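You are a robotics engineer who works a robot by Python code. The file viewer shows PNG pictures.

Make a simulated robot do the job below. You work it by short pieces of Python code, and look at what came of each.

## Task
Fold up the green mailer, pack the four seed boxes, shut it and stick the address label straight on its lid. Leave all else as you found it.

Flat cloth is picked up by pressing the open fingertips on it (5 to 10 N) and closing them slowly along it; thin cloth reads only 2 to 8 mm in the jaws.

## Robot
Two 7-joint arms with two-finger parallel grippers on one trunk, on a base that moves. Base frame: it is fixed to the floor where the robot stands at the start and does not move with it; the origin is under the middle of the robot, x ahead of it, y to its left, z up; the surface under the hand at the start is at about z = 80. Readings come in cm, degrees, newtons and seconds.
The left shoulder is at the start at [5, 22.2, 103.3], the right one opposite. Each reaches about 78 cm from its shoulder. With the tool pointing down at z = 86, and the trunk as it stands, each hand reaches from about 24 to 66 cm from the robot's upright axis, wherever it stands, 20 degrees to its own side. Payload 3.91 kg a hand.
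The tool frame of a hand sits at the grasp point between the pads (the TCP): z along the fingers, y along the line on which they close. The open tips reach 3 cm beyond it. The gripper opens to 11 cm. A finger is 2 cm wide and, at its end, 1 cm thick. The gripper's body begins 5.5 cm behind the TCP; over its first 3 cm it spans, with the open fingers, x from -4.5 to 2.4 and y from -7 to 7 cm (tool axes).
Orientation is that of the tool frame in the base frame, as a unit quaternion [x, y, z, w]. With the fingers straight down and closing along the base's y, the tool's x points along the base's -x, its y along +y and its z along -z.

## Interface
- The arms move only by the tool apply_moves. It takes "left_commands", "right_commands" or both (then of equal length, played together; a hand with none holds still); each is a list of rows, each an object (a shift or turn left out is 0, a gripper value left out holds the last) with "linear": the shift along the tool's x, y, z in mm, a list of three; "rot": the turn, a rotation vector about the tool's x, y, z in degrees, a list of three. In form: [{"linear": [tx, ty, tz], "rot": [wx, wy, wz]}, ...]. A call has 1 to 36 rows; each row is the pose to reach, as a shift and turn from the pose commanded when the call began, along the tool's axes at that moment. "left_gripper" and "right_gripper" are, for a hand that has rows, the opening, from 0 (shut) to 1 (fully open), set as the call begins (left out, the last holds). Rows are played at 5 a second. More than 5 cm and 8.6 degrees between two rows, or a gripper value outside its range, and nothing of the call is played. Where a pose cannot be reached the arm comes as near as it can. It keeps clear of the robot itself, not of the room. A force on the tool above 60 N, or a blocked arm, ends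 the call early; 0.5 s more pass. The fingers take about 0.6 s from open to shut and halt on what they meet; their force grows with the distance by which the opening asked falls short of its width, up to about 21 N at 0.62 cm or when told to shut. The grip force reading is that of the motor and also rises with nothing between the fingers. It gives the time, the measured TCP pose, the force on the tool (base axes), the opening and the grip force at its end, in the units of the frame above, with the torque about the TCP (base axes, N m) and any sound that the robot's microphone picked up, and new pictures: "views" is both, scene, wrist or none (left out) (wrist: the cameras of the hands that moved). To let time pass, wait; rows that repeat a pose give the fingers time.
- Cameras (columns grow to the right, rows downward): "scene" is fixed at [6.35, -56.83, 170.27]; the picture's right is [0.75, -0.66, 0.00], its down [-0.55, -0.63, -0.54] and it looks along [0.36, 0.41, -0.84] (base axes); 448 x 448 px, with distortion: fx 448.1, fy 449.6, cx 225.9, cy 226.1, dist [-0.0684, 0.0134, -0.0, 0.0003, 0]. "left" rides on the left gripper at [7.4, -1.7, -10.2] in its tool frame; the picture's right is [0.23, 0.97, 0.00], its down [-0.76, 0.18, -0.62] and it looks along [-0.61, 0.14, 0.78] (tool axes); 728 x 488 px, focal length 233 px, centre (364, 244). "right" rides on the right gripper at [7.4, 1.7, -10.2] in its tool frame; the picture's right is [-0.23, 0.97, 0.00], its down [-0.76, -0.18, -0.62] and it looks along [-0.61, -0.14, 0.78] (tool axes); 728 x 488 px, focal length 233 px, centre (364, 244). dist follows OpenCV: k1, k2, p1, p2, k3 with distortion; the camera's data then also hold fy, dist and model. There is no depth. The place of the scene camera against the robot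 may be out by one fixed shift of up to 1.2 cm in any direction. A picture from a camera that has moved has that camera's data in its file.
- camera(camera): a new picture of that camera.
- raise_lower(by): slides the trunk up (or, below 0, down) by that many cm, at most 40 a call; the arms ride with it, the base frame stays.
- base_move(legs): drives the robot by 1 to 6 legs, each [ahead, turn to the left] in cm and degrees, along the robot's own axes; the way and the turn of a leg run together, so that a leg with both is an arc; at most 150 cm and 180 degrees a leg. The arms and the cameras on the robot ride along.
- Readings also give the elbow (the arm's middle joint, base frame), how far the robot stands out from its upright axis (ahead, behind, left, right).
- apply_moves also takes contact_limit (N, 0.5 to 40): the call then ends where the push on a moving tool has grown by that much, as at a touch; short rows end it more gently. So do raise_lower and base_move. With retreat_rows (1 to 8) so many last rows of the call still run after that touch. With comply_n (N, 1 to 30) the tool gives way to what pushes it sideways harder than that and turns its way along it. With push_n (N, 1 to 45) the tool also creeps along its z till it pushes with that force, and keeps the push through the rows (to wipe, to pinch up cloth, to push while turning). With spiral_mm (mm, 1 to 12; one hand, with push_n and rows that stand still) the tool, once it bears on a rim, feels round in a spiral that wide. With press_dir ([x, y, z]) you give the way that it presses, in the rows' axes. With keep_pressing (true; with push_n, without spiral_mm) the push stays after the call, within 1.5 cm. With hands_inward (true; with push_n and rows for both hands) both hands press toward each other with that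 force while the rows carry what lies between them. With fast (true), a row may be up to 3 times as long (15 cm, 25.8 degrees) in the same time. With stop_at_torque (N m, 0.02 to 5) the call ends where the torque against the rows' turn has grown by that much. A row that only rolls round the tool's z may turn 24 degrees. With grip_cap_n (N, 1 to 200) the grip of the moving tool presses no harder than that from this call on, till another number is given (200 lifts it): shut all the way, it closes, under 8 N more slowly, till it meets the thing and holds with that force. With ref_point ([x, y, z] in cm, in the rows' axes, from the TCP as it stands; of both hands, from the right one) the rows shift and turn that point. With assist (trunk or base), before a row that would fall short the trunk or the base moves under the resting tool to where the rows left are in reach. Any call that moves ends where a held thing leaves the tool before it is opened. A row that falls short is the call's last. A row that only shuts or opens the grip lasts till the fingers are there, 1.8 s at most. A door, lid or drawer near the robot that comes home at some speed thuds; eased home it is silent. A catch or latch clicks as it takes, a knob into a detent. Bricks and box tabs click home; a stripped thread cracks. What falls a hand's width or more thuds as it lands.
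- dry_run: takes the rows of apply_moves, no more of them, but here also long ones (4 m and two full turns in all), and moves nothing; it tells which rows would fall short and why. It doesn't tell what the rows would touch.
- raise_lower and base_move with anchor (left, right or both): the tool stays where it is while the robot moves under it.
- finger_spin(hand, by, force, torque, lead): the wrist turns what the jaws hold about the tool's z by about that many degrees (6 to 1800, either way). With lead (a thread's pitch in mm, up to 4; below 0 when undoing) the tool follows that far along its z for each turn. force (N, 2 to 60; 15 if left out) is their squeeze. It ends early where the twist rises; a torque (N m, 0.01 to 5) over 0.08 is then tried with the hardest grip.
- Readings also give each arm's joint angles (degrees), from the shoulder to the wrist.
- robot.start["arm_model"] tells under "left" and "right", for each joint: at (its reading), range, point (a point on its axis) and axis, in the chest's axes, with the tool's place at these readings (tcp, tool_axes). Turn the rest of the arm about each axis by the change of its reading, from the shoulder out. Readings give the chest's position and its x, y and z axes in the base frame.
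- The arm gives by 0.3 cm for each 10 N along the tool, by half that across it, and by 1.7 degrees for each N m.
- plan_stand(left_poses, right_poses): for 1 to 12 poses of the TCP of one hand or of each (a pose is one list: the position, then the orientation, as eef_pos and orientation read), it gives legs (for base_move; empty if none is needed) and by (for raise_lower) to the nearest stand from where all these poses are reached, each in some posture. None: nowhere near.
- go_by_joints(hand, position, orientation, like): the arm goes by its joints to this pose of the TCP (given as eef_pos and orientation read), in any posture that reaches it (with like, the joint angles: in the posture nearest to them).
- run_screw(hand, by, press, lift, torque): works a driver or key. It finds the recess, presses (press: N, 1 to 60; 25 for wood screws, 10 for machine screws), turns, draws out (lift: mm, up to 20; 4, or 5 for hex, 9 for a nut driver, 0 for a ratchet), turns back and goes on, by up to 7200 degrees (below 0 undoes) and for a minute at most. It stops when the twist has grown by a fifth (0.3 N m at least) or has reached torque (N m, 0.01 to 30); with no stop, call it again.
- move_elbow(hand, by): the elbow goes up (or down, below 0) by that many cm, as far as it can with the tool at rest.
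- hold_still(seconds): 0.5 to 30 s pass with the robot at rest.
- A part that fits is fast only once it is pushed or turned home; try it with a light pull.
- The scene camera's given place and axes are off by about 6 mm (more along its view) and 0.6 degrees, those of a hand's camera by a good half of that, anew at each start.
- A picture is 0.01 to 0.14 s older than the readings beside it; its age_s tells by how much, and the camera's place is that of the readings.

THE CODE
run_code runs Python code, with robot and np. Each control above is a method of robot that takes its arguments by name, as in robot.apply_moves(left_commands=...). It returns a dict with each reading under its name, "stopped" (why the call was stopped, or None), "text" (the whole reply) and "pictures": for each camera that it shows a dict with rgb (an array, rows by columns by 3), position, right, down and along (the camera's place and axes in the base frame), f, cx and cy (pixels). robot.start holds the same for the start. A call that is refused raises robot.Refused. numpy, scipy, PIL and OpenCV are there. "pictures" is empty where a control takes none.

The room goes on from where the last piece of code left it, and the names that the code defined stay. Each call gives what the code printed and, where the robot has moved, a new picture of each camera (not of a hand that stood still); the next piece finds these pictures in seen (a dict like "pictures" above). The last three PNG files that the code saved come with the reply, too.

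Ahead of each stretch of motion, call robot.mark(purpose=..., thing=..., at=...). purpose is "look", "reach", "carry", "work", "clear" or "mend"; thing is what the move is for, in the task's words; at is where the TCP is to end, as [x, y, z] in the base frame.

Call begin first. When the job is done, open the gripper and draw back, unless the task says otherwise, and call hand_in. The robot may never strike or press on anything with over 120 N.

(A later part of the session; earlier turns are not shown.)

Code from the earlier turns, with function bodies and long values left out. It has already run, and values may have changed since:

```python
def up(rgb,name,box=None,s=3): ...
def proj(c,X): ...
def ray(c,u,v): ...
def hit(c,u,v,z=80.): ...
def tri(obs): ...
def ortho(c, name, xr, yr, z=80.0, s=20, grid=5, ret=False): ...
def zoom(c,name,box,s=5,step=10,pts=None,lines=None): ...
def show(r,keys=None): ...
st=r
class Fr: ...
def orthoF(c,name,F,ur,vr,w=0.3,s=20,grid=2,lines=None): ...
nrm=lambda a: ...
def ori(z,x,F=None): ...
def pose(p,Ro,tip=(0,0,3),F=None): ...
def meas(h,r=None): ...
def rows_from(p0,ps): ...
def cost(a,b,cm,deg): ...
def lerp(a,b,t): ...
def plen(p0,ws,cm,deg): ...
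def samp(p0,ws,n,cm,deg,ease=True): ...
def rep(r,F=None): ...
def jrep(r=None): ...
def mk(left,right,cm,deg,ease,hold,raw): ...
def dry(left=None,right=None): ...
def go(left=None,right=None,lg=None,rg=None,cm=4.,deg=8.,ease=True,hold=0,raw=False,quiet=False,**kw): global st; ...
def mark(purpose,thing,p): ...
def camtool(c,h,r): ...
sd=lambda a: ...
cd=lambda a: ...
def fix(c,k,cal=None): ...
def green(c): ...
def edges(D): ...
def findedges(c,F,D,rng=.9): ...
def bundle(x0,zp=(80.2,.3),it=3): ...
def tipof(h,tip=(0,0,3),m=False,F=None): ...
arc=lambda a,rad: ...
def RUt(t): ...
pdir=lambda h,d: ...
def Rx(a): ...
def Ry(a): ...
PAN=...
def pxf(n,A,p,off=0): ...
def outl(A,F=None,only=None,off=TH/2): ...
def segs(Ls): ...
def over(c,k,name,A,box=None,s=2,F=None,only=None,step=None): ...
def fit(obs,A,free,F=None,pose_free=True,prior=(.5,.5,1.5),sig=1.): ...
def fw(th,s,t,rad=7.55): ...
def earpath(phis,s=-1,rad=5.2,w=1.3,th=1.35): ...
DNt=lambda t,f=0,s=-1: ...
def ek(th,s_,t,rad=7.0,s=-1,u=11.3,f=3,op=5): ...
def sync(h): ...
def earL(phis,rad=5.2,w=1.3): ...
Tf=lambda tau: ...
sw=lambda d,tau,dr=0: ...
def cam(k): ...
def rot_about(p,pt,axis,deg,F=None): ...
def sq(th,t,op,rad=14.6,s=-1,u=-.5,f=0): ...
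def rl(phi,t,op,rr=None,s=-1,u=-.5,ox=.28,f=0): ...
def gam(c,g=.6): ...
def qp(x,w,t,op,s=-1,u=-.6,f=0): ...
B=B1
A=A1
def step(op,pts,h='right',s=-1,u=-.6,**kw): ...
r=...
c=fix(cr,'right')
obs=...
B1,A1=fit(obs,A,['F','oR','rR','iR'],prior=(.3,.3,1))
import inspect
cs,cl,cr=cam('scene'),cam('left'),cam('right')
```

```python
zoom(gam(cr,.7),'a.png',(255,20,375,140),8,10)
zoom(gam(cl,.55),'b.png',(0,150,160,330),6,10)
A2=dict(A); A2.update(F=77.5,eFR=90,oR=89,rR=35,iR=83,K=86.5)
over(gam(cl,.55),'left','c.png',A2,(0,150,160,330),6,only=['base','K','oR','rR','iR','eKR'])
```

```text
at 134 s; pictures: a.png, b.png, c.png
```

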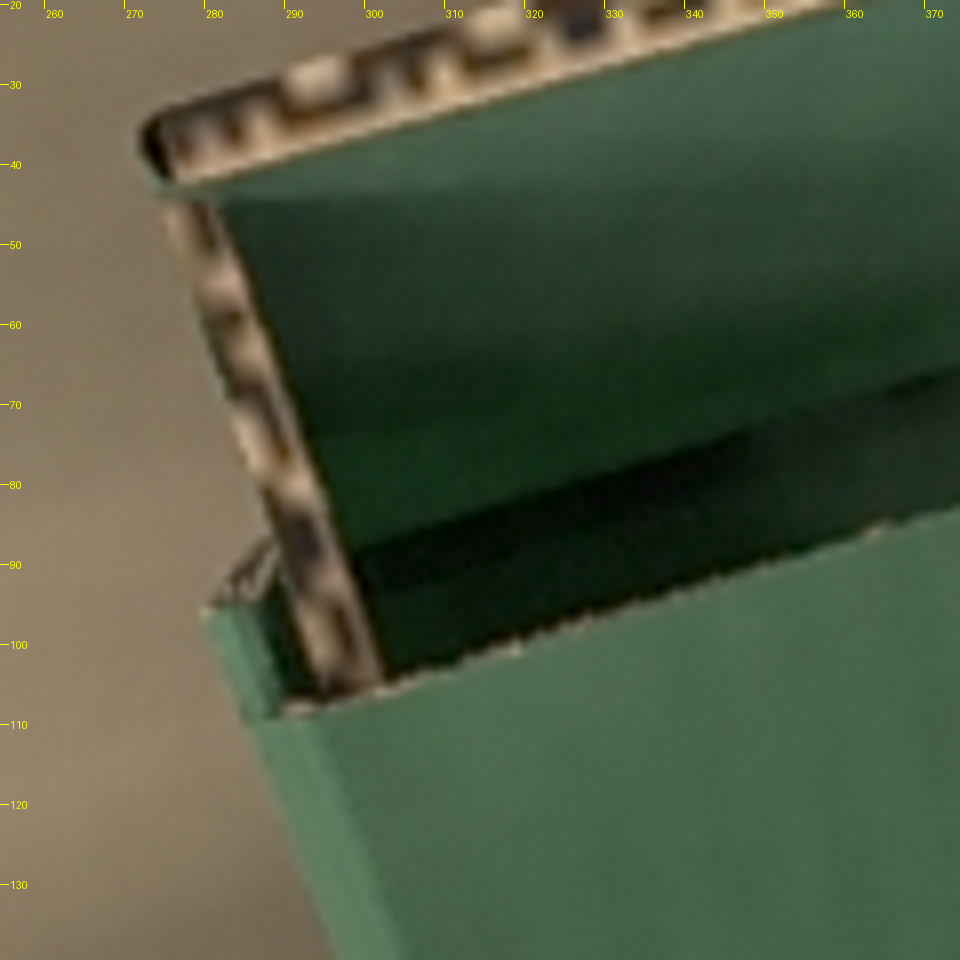

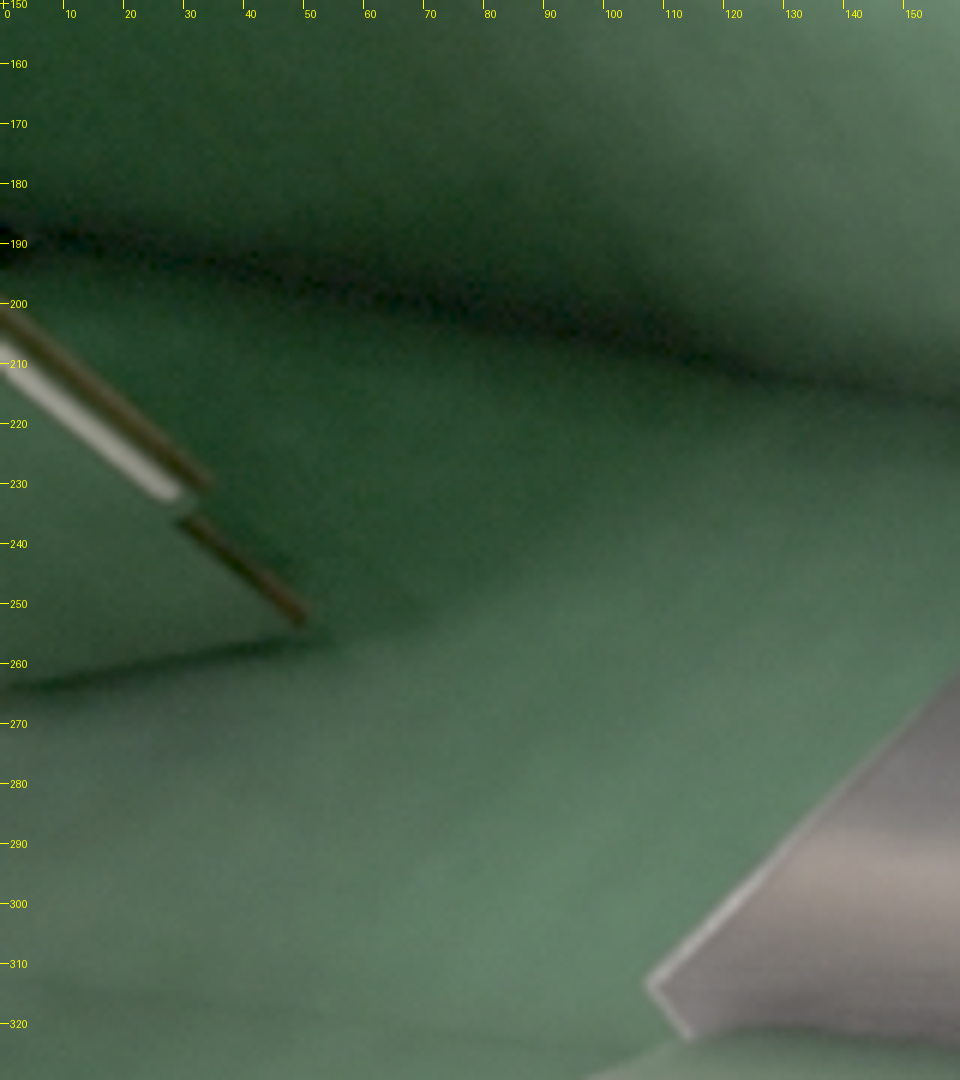

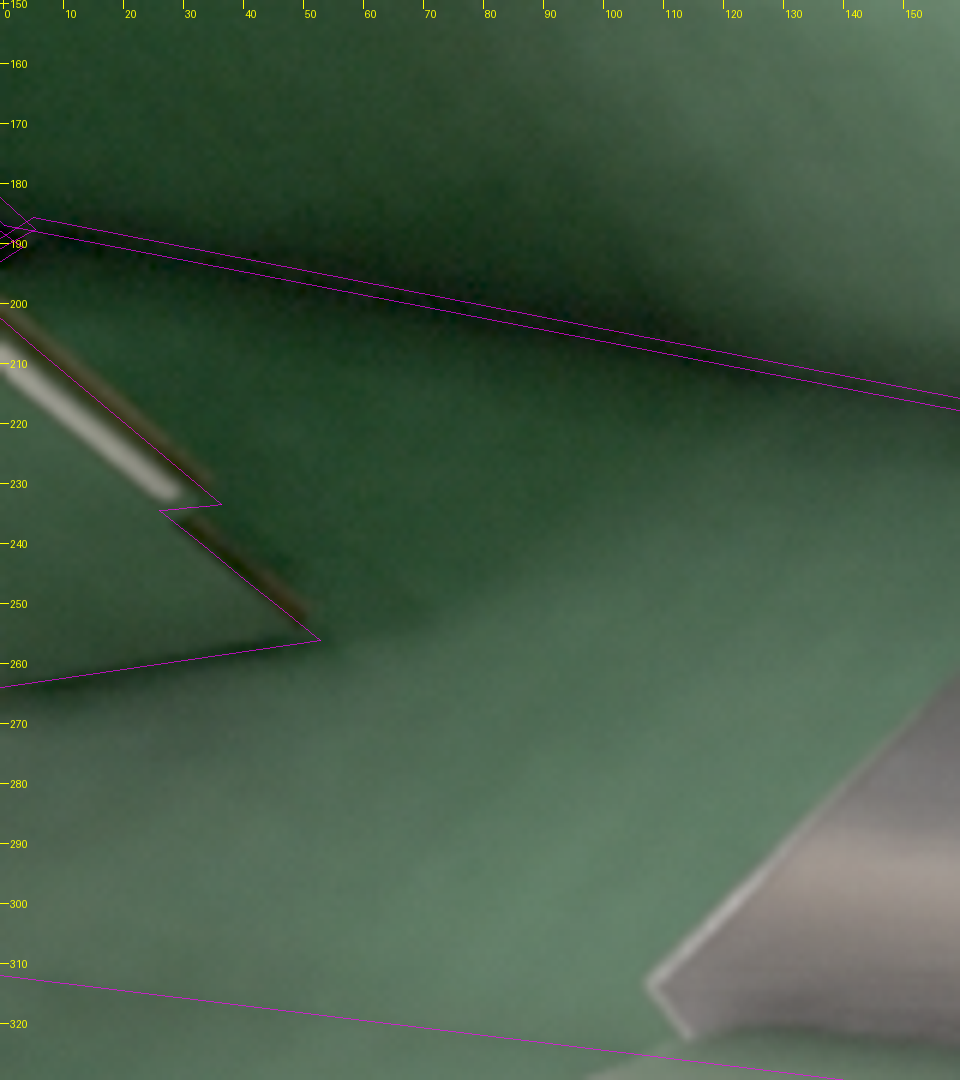

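```python
sync('left')
pl=meas('left')
tg=qp(-5.0,6.3,14,5.55)
L1=rot_about(pl,[7.6,0,.18],[0,1,0],3); L2=rot_about(pl,[7.6,0,.18],[0,1,0],6); L3=rot_about(pl,[7.6,0,.18],[0,1,0],8.5)
for x in ([0,1,0],[0,-1,0]):
    P=pose([0,12,8.2],ori([0,0,-1],x))
    print(x); dry(left=[pose([2.3,11.4,10],Tf(1)),P])
mark('mend','green mailer, right inner wall',tg)
r=go(right=[tg],rg=5.55,cm=.5,hold=1)
```

```text
[0, 1, 0]
DRY left hand would fall short: row 2 (row 2: joint 7 at its end (1 is at the shoulder); short by 1.2 cm and 39.0 degrees; another posture of the arm reaches the last pose; with assist the robot looks for a place from which the rows are in reach)
[0, -1, 0]
DRY every row is in reach
L tip [ 2.3  11.46  0.47] F [-5.6 -0.  20.4] T [ 0.14  0.21 -0.05] w 0.26 g 20.8 err [-0.11  0.1   1.23] 0.2
R tip [-0.48 -9.81  5.5 ] F [-0.1  0.2  1.1] T [0.04 0.04 0.04] w 5.52 g 0.2 err [ 0.14 -0.3  -0.13] 0.5
  >> left_still pressing with: 20 | right joints allow a turn about the tool's z of: [120.0, -210.0]
at 136 s; pictures: scene, right
```

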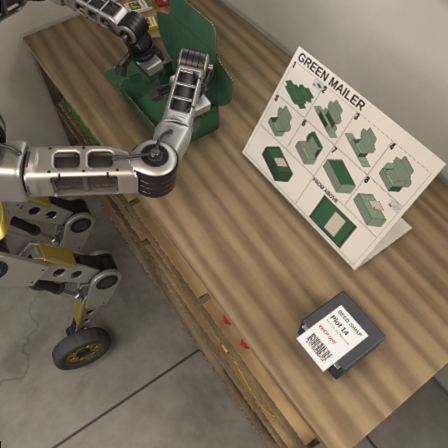

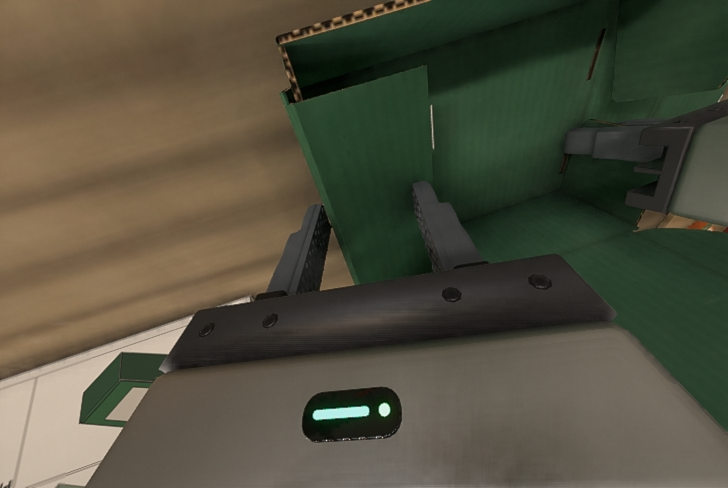

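```python
sync('right'); sync('left')
pl=meas('left')
tg=qp(-4.95,6.15,14,5.52)
Ls=[rot_about(pl,[7.6,0,.18],[0,1,0],a) for a in (0,1.5,3.5,5.5,7,8)]
mark('mend','green mailer, back wall',Ls[-1])
r=go(left=Ls,right=[tg]*6,raw=True,hold=2)
cr=cam('right'); zoom(gam(cr,.75),'a.png',(228,0,728,330),2.6,50)
```

```text
L tip [ 2.14 11.64  1.15] F [-0.6 -0.3 -0.1] T [ 0.02  0.16 -0.06] w 0.22 g 21.5 err [-0.23  0.18 -0.05] 0.4
R tip [-0.66 -9.38  5.43] F [1.9 0.4 1.1] T [ 0.06 -0.06  0.01] w 5.52 g 0.4 err [-0.06  0.16 -0.05] 0.2
  >> left_mean force: [-0.45, -0.59, 0.18] | right_mean force: [0.45, -0.17, 1.26] | left joints allow a turn about the tool's z of: [50.0, -290.0] | right joints allow a turn about the tool's z of: [120.0, -220.0]
at 138 s; pictures: scene, left, a.png
```

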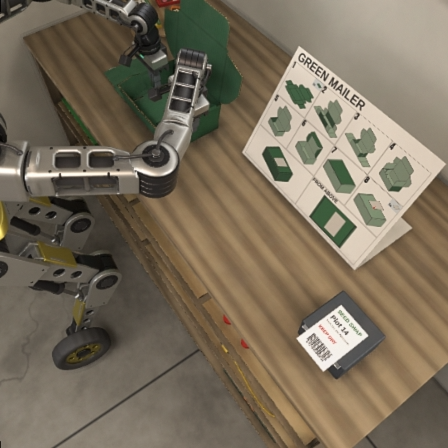

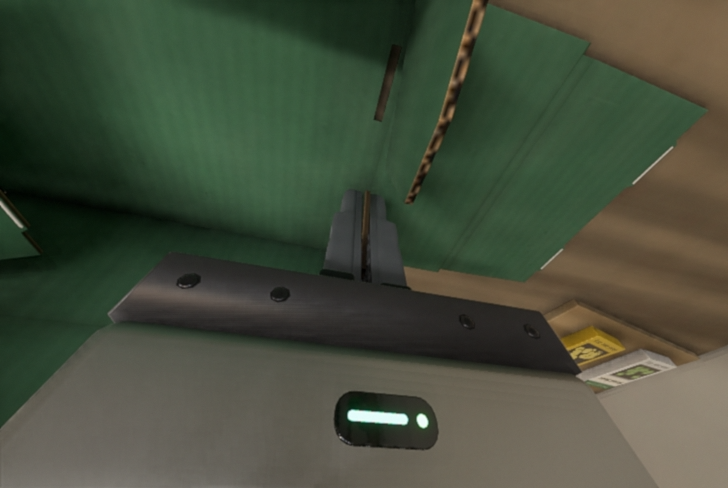

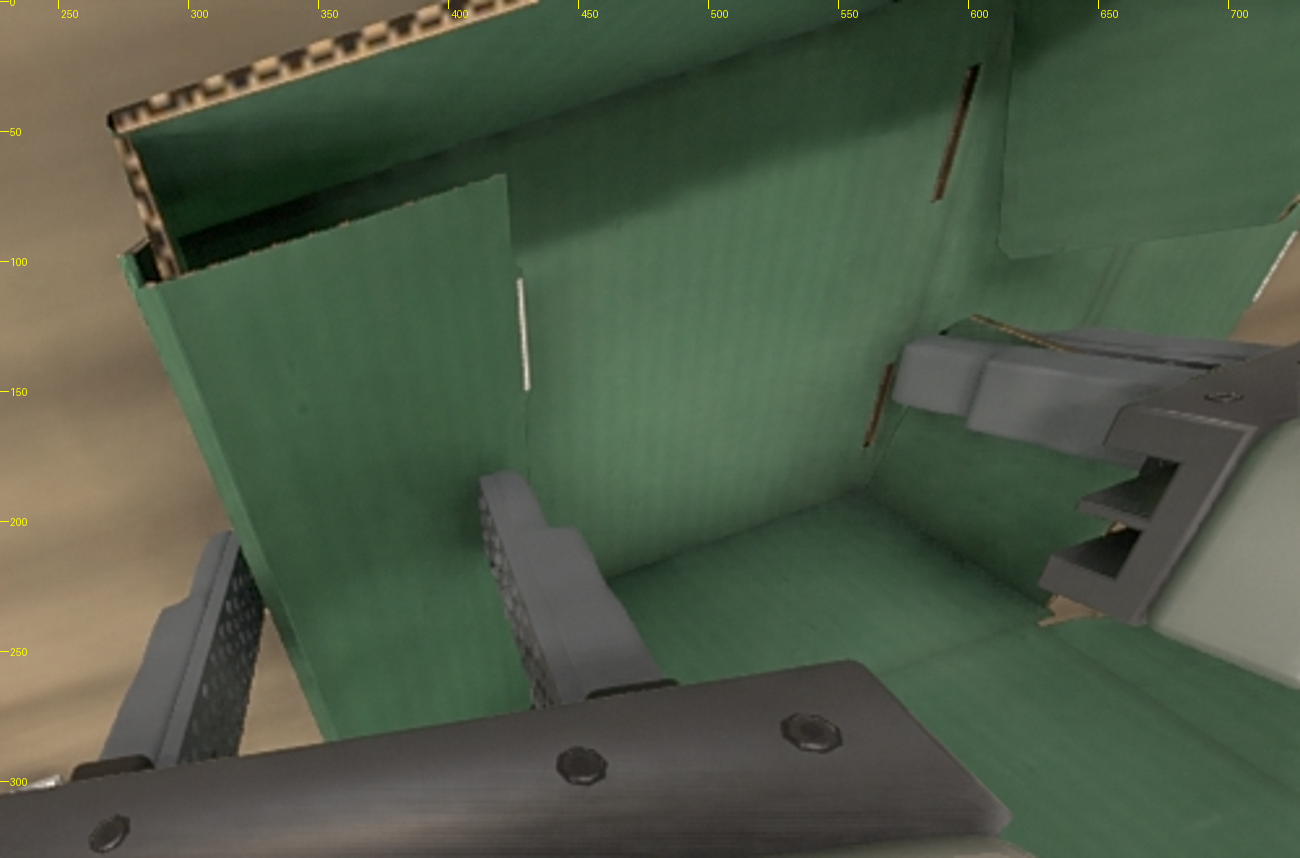

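```python
cl=cam('left'); cr=cam('right')
A2=dict(A); A2.update(F=78.5,eFR=90,oR=89,rR=30,iR=83,K=78.5,eFL=83,eKL=90)
over(gam(cr,.7),'right','a.png',A2,(228,0,728,330),2.6)
over(gam(cl,.7),'left','b.png',A2,(0,0,728,330),1.9)
cs=cam('scene'); over(gam(cs,.7),'scene','c.png',A2,(90,0,260,160),6)
```

```text
at 138 s; pictures: a.png, b.png, c.png
```

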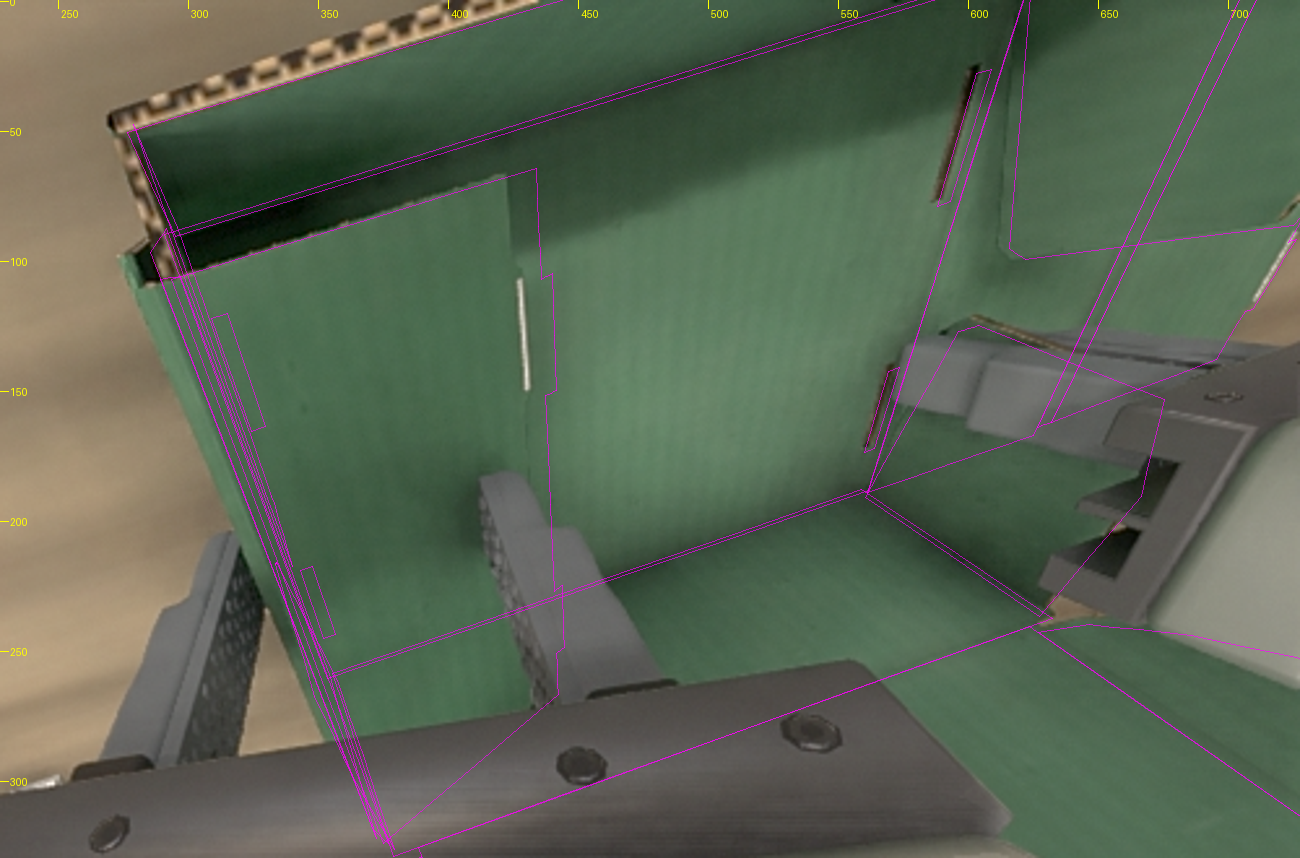

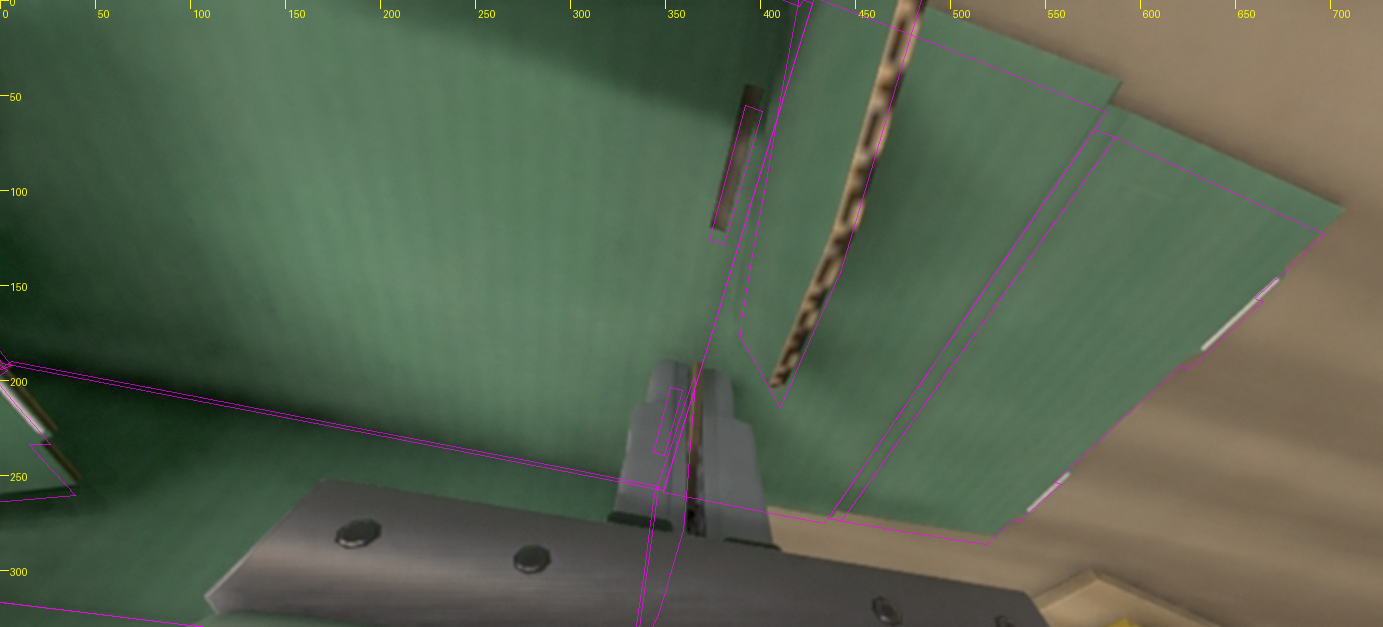

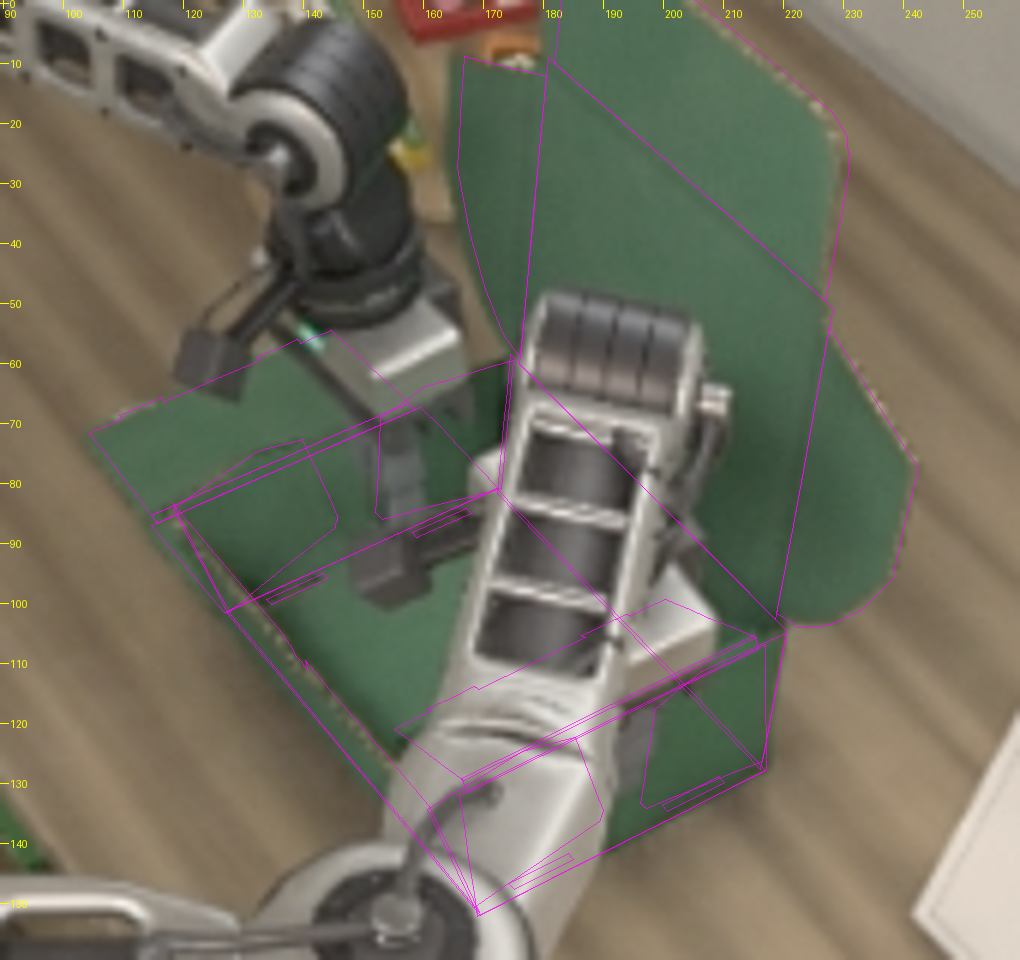

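```python
Ls=[rot_about(pl,[7.6,0,.18],[0,1,0],a) for a in (9.5,11,12)]
mark('mend','green mailer, back wall',Ls[-1])
r=go(left=Ls,raw=True,hold=2)
cr=cam('right'); zoom(gam(cr,.75),'a.png',(228,0,728,330),2.6,50)
```

```text
L tip [ 2.3  11.61  1.54] F [-0.8 -1.8 -1.7] T [ 0.06 -0.27 -0.11] w 0.22 g 20.7 err [-0.2   0.15 -0.02] 0.5
R tip [-0.65 -9.4   5.57] F [1.7 1.  2.2] T [ 0.12 -0.01 -0.08] w 5.52 g 0.7 err [-0.05  0.13  0.09] 0.2
  >> left_mean force: [-1.32, -1.02, -1.51] | right_mean force: [2.2, 0.87, 2.63] | left joints allow a turn about the tool's z of: [40.0, -290.0]
at 139 s; pictures: scene, left, a.png
```

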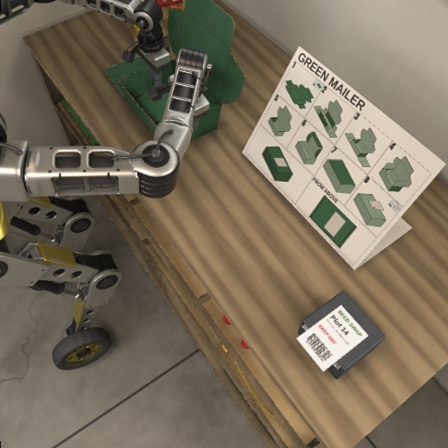

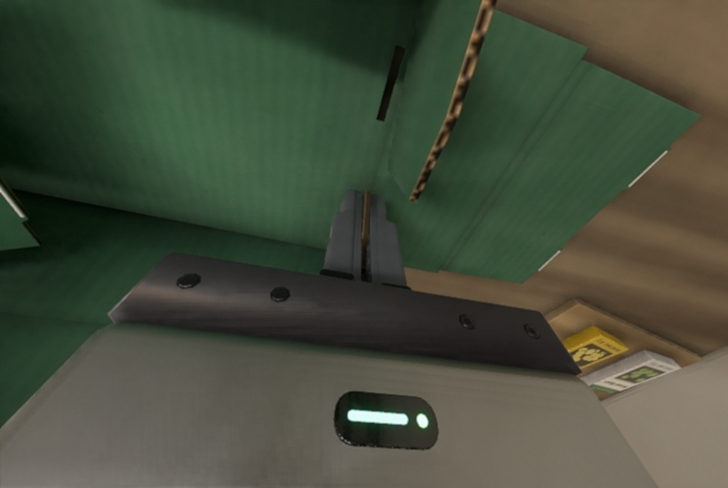

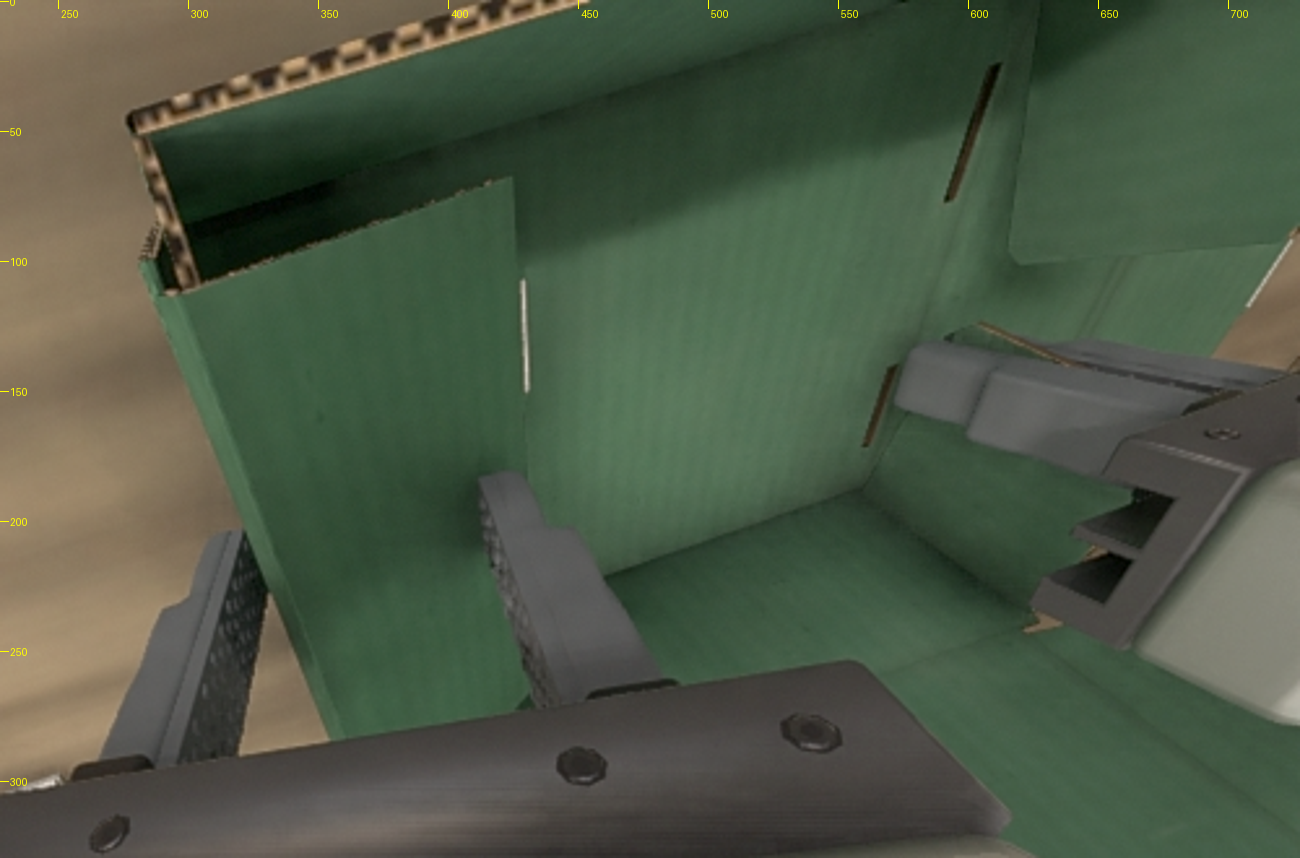

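```python
La=rot_about(pl,[7.6,0,.18],[0,1,0],9)
up1=pose([2.2,11.65,5],Tf(0)); up2=pose([1.6,11.75,9.3],Tf(0))
OV=pose([0,11.9,9.6],RUt(0))
mid=pose([.9,11.85,10],ori([0,0,-1],[-cd(35),-sd(35),0]))
dry(left=[La,up1,up2,mid,OV])
mark('reach','green mailer, left ears',OV)
r=go(left=[La],raw=True,hold=0)
r=go(left=[La,up1,up2,mid,OV],lg=10.1,cm=3.5,deg=8)
cl=cam('left'); cr=cam('right'); zoom(gam(cr,.75),'a.png',(228,0,728,330),2.6,50); zoom(gam(cl,.75),'b.png',(100,0,650,330),2.4,50)
```

```text
DRY every row is in reach
L tip [ 2.36 11.48  1.29] F [ 0.1 -1.  -1. ] T [ 0.08  0.09 -0.05] w 0.22 g 20.7 err [-0.04  0.03 -0.  ] 0.3
R tip [-0.63 -9.4   5.57] F [0.3 0.  1.2] T [ 0.09 -0.04  0.  ] w 5.51 g 0.7 err [-0.02  0.14  0.09] 0.4
  >> left joints allow a turn about the tool's z of: [50.0, -290.0]
L tip [-0.22 11.87  9.68] F [ 0.7 -0.7  0.9] T [ 0.02 -0.01  0.  ] w 10.08 g 0.1 err [-0.23 -0.02  0.08] 0.2
R tip [-0.63 -9.38  5.59] F [-0.6  0.9  1.2] T [ 0.02 -0.01  0.  ] w 5.51 g 0.7 err [-0.02  0.16  0.11] 0.3
  >> left joints allow a turn about the tool's z of: [140.0, -200.0]
at 143 s; pictures: scene, left, a.png, b.png
```

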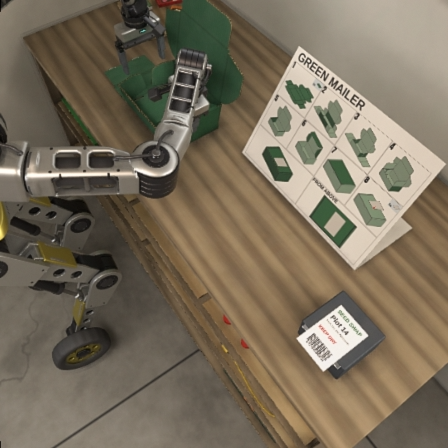

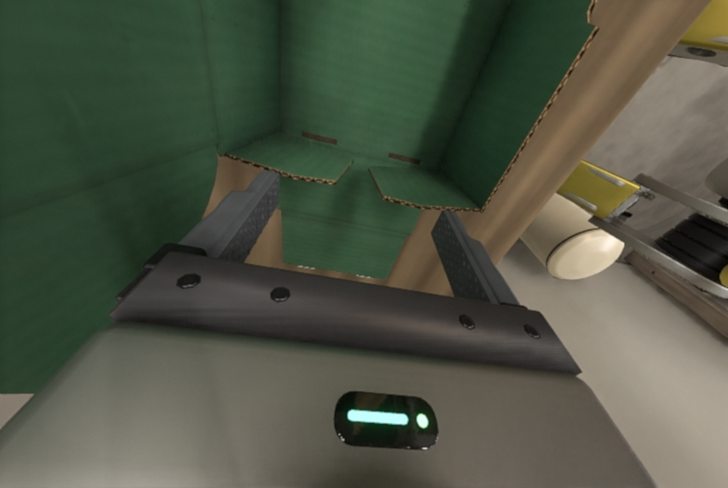

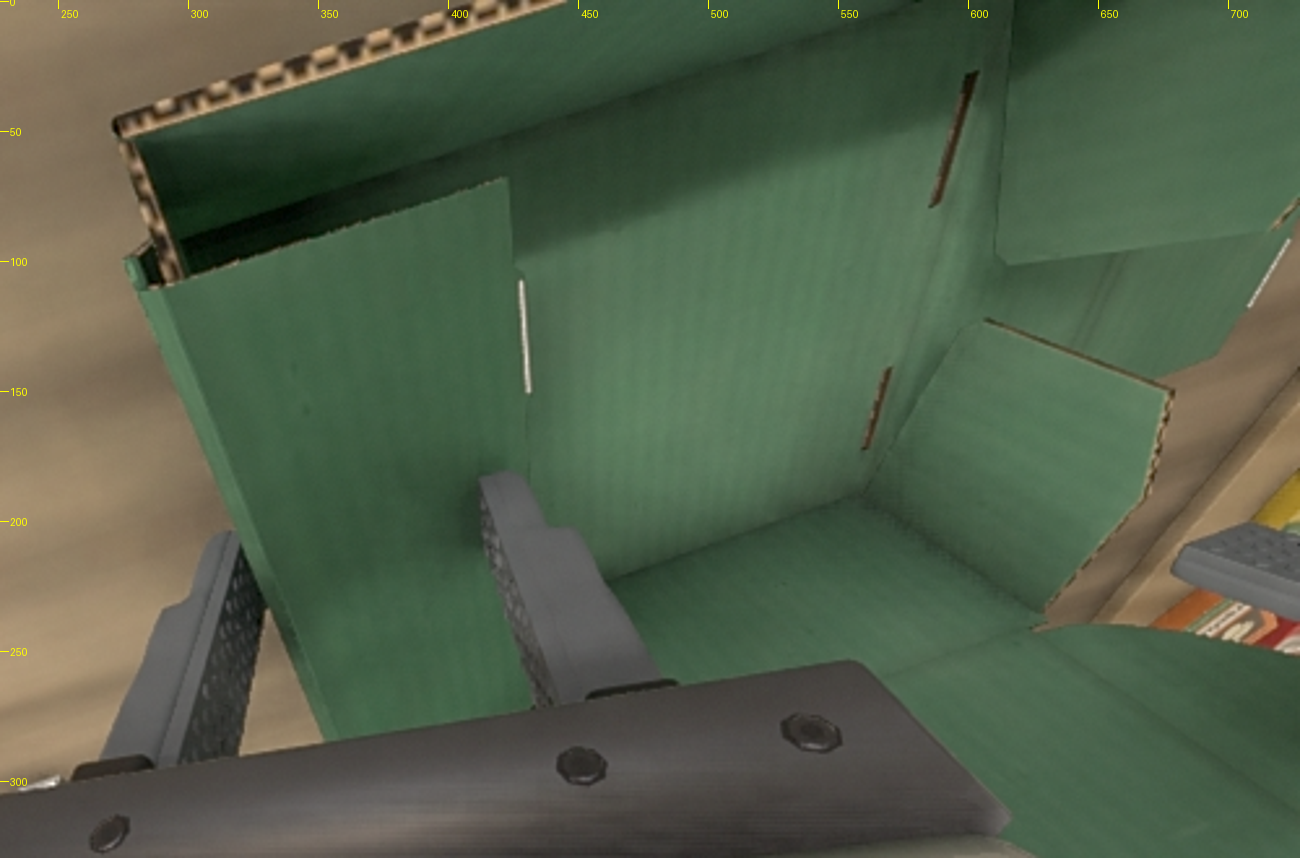

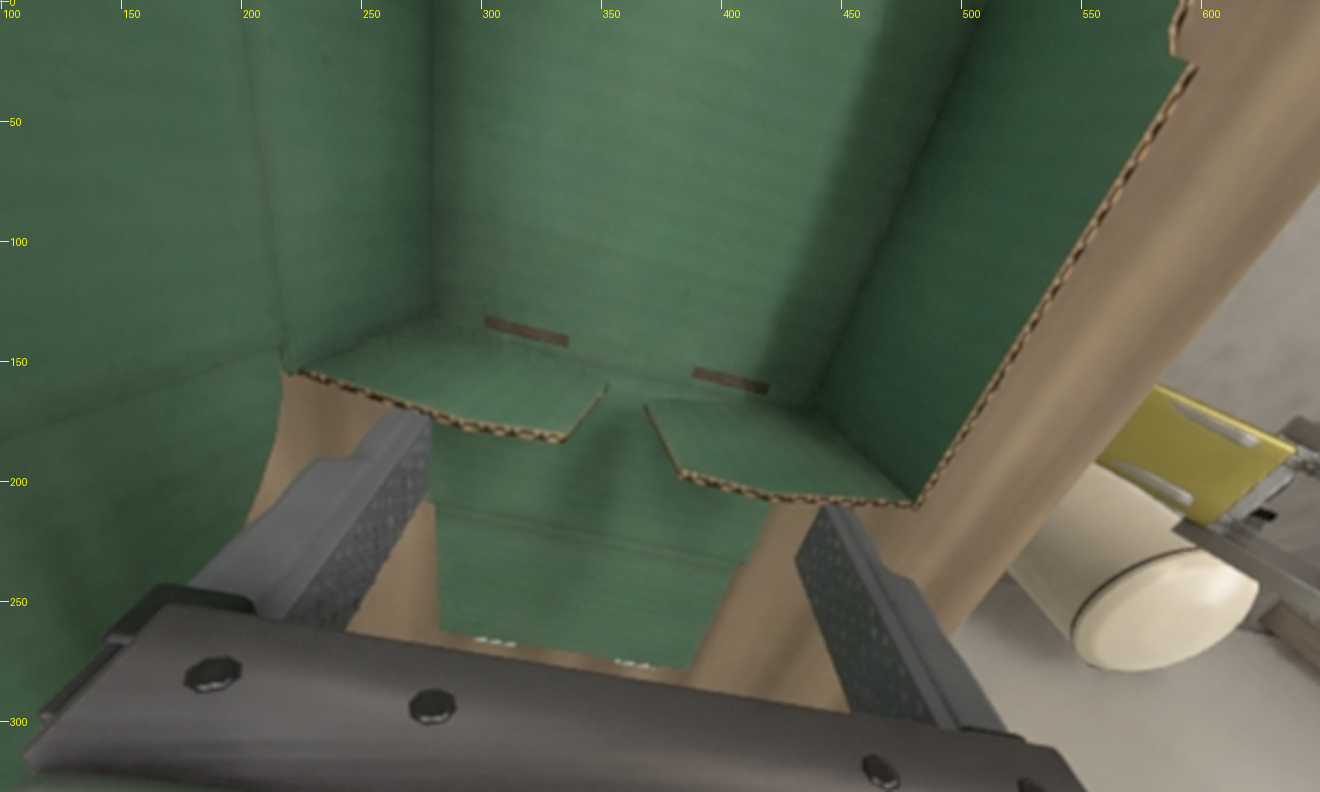

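```python
Lc,Rc=fix(cl,'left'),fix(cr,'right')
obs=[(Lc,(302,133),'base',(5.6,11.17)),(Lc,(336,142),'base',(2.5,11.17)),(Lc,(389,154.5),'base',(-2.5,11.17)),(Lc,(419,161),'base',(-5.6,11.17)),
(Lc,(224,154),'eKL',(15.05,11.7),0),(Lc,(295,177),'eKL',(14.7,16.3),0),(Lc,(335,182),'eKL',(13.55,18.66),0),(Lc,(353,160),'eKL',(8.4,18.66),0),
(Lc,(369,168),'eFL',(-8.4,18.66),0),(Lc,(383,197),'eFL',(-13.55,18.66),0),(Lc,(420,207),'eFL',(-14.7,16.3),0),(Lc,(479,209),'eFL',(-15.05,11.7),0),
(Lc,(285,263),'iL',(7.05,27.6)),(Lc,(387,278),'iL',(-7.05,27.6)),
(Rc,(273,49),'F',(-15.25,-11.55),0),(Rc,(601,27),'base',(-5.6,11.17)),(Rc,(587,79),'base',(-2.5,11.17)),(Rc,(569,141),'base',(2.5,11.17)),(Rc,(560,172),'base',(5.6,11.17)),
(Rc,(607,123),'eKL',(8.4,18.66),0),(Rc,(678,151),'eKL',(13.55,18.66),0),(Rc,(668,192),'eKL',(14.7,16.3),0),
(Rc,(423,69),'iR',(-7.05,-27.6)),(Rc,(290,110),'iR',(-7.35,-20.1)),(Rc,(278,99),'oR',(-7.7,-19.45),0)]
B2,A3=fit(obs,A2,['F','K','eFL','eKL','oR','rR','iR'])
over(gam(cl,.75),'left','a.png',A3,(150,80,560,300),3.2,F=B2); over(gam(cr,.75),'right','b.png',A3,(228,0,728,330),2.6,F=B2)
for n,p in(('eFL',(-14.7,16.3)),('eKL',(14.7,16.3)),('eFR',(-14.7,-16.3))): print(n,B.l(B2.w(pxf(n,A3,p))).round(2))
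```

```text
fit [55.98 24.95 80.  ] -4.69 d [-0.01 -0.13  0.  ] {'F': np.float64(78.1), 'K': np.float64(77.6), 'eFL': np.float64(85.5), 'eKL': np.float64(87.8), 'oR': np.float64(89.5), 'rR': np.float64(34.5), 'iR': np.float64(80.9)} res [ 0.2  1.   0.2  0.2 -0.7  0.2  0.   1.   1.5  1.6 -1.   0.3 -2.   0.8
 -1.4  1.4  0.3  0.4  1.5  0.2 -0.4 -0.7 -2.7  1.2 -1.7 -1.6 -1.3  0.1
 -5.8  0.3 -0.2 -0.9 -0.7 -2.  -0.9 -0.6 -0.8 -0.4 -1.4 -0.2 -1.2  0.8
 -1.7 -2.7 -0.2 -2.2 -0.2 -0.3  0.4  1.8]
eFL [[-4.56 11.74  8.11]]
eKL [[ 4.37 11.65  8.13]]
eFR [[ -4.31 -11.73   8.11]]
at 143 s; pictures: a.png, b.png
```

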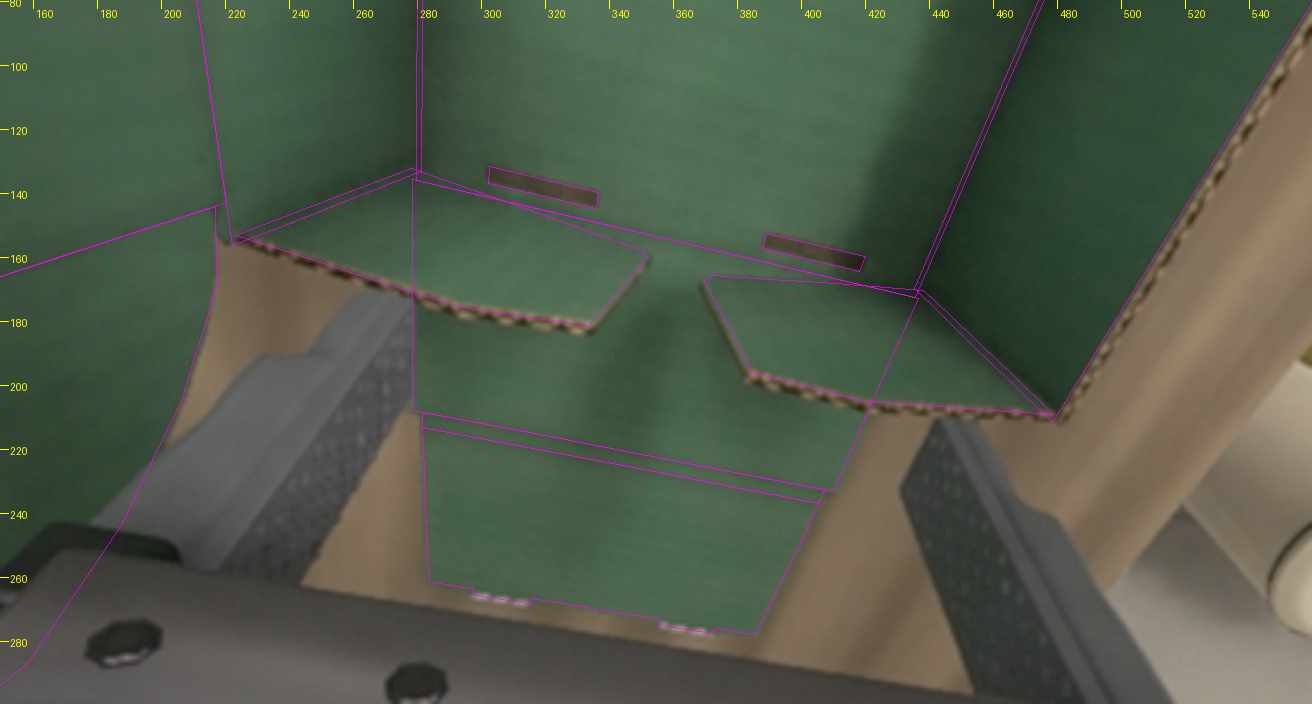

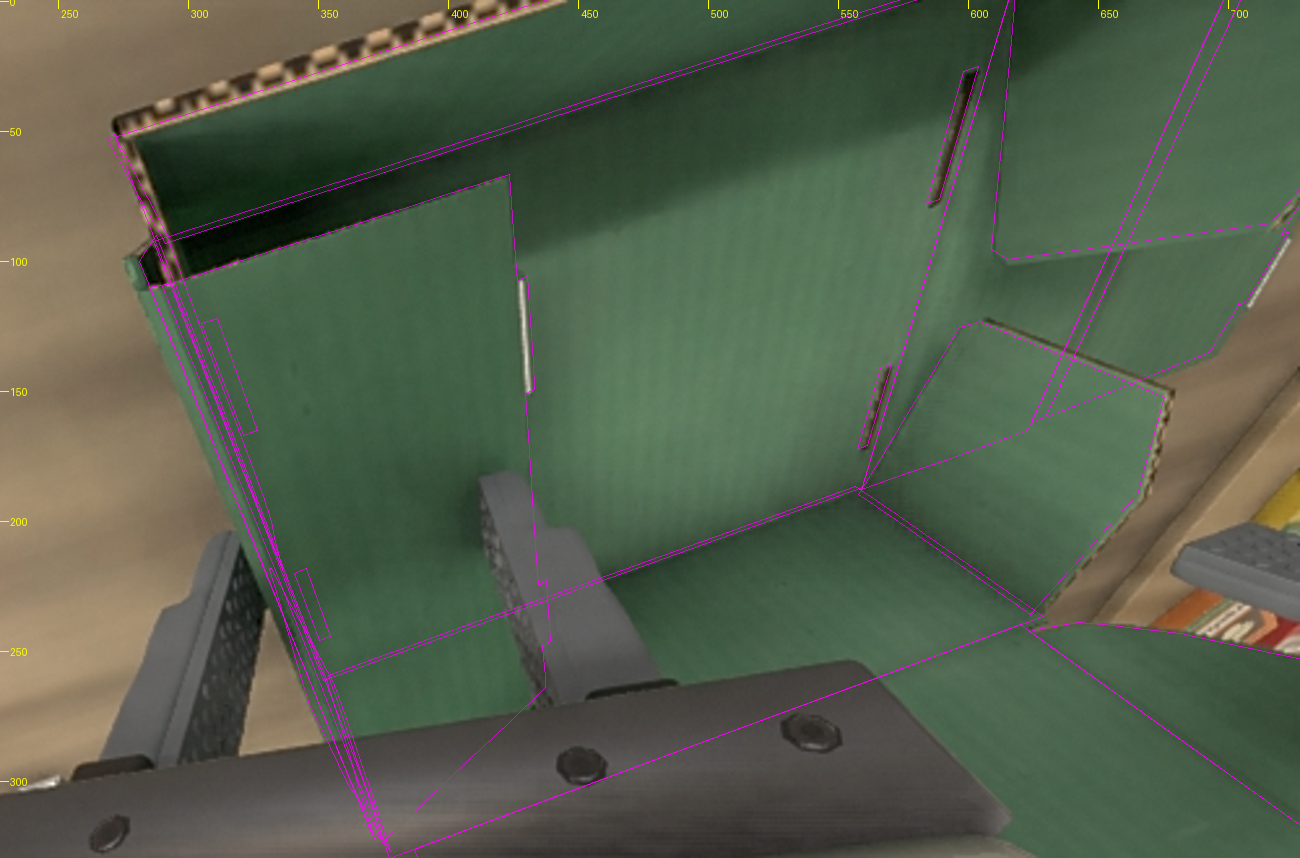

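```python
B=B2; A.update(A3)
sync('left')
P=pose([0,11.8,7.6],RUt(0))
mark('reach','green mailer, left ears',P)
r=go(left=[pose([0,11.8,8.6],RUt(0)),pose([0,11.8,8.0],RUt(0)),P],raw=True,hold=2)
cl=cam('left'); over(gam(cl,.75),'left','a.png',A,(150,80,560,300),3.2)
```

```text
L tip [ 0.1  11.69  8.06] F [-0.8  0.8  8. ] T [ 0.   -0.04  0.03] w 10.01 g 0.0 err [ 0.1  -0.12  0.46] 0.2
R tip [-0.75 -9.24  5.61] F [1.  1.  0.9] T [ 0.02 -0.04  0.  ] w 5.51 g 0.4 err [-0.06  0.16  0.13] 0.3
  >> left_mean force: [-0.34, 0.42, 6.88] | right_mean force: [0.69, -0.12, 1.36] | left joints allow a turn about the tool's z of: [140.0, -200.0]
at 144 s; pictures: scene, left, a.png
```

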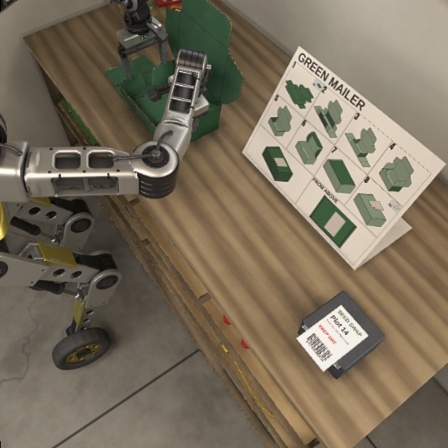

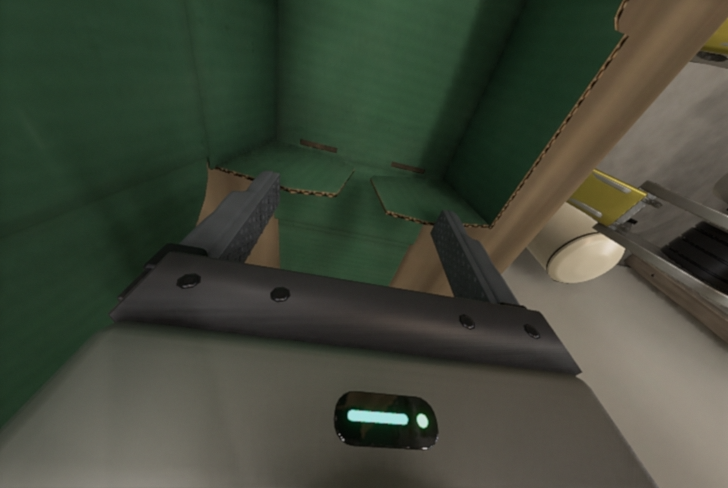

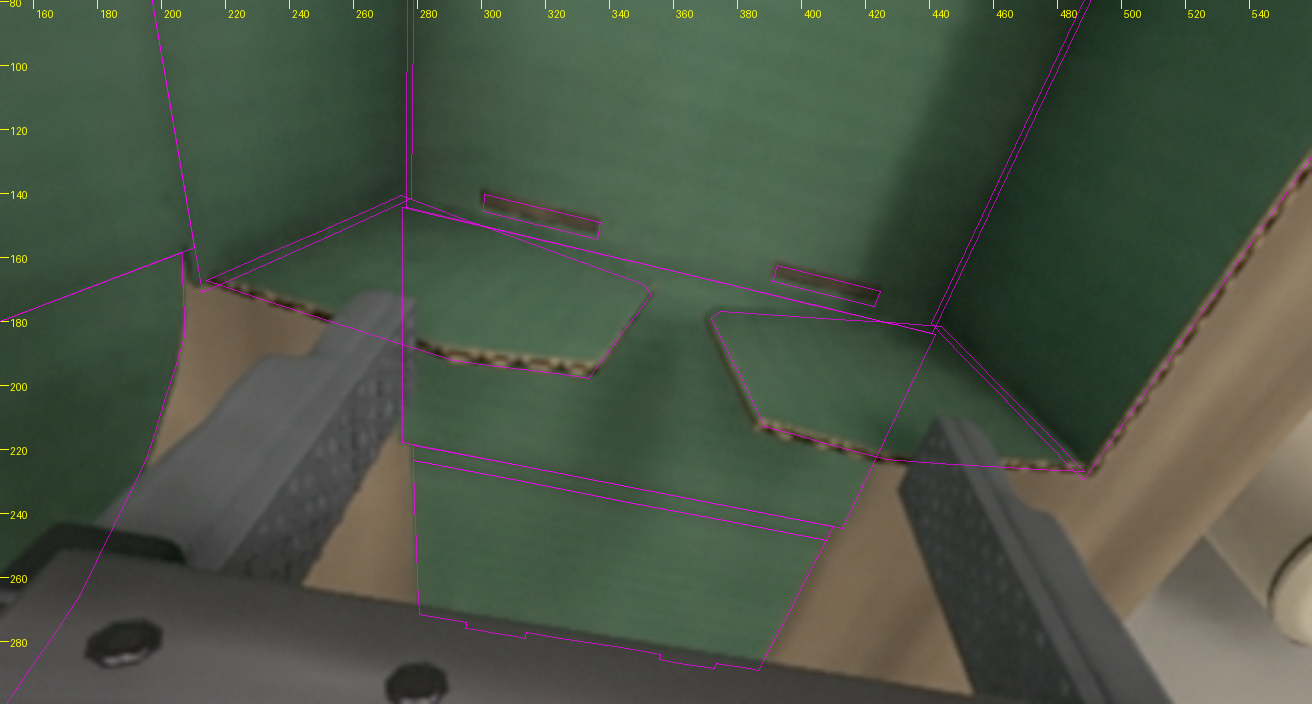

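```python
P=pose([-.05,11.85,7.2],RUt(0))
mark('work','green mailer, front and back walls',P)
r=go(left=[P],lg=8.3,raw=True,hold=2)
if r['left_wrist_force'][2]<16: r=go(left=[P],lg=6.5,raw=True,hold=2)
cl=cam('left'); cr=cam('right'); A2=dict(A); A2.update(F=88,K=88)
over(gam(cl,.75),'left','a.png',A2,(150,80,560,300),3.2); over(gam(cr,.75),'right','b.png',A2,(228,0,728,330),2.6)
```

```text
L tip [ 0.31 11.87  7.83] F [ 1.8 -0.7 11.1] T [ 0.02 -0.09 -0.02] w 8.26 g 0.2 err [0.33 0.02 0.63] 0.6
R tip [-0.91 -9.32  5.42] F [ 0.7 -1.2  0.9] T [ 0.01 -0.02 -0.05] w 5.5 g 0.1 err [-0.21  0.09 -0.06] 0.4
  >> left_mean force: [1.18, -0.32, 10.9] | right_mean force: [0.27, -0.77, 1.35] | left joints allow a turn about the tool's z of: [140.0, -200.0]
L tip [ 0.1  11.91  7.41] F [ 0.7 -0.5  6.1] T [-0.   -0.11 -0.02] w 6.44 g 0.1 err [0.14 0.07 0.21] 0.4
R tip [-0.9  -9.3   5.41] F [-0.5  0.1  1.6] T [ 0.04  0.   -0.02] w 5.51 g 0.2 err [-0.2   0.11 -0.07] 0.4
  >> left_mean force: [0.79, 0.01, 7.35] | right_mean force: [0.21, -0.43, 1.15] | left joints allow a turn about the tool's z of: [140.0, -200.0]
at 146 s; pictures: scene, left, a.png, b.png
```

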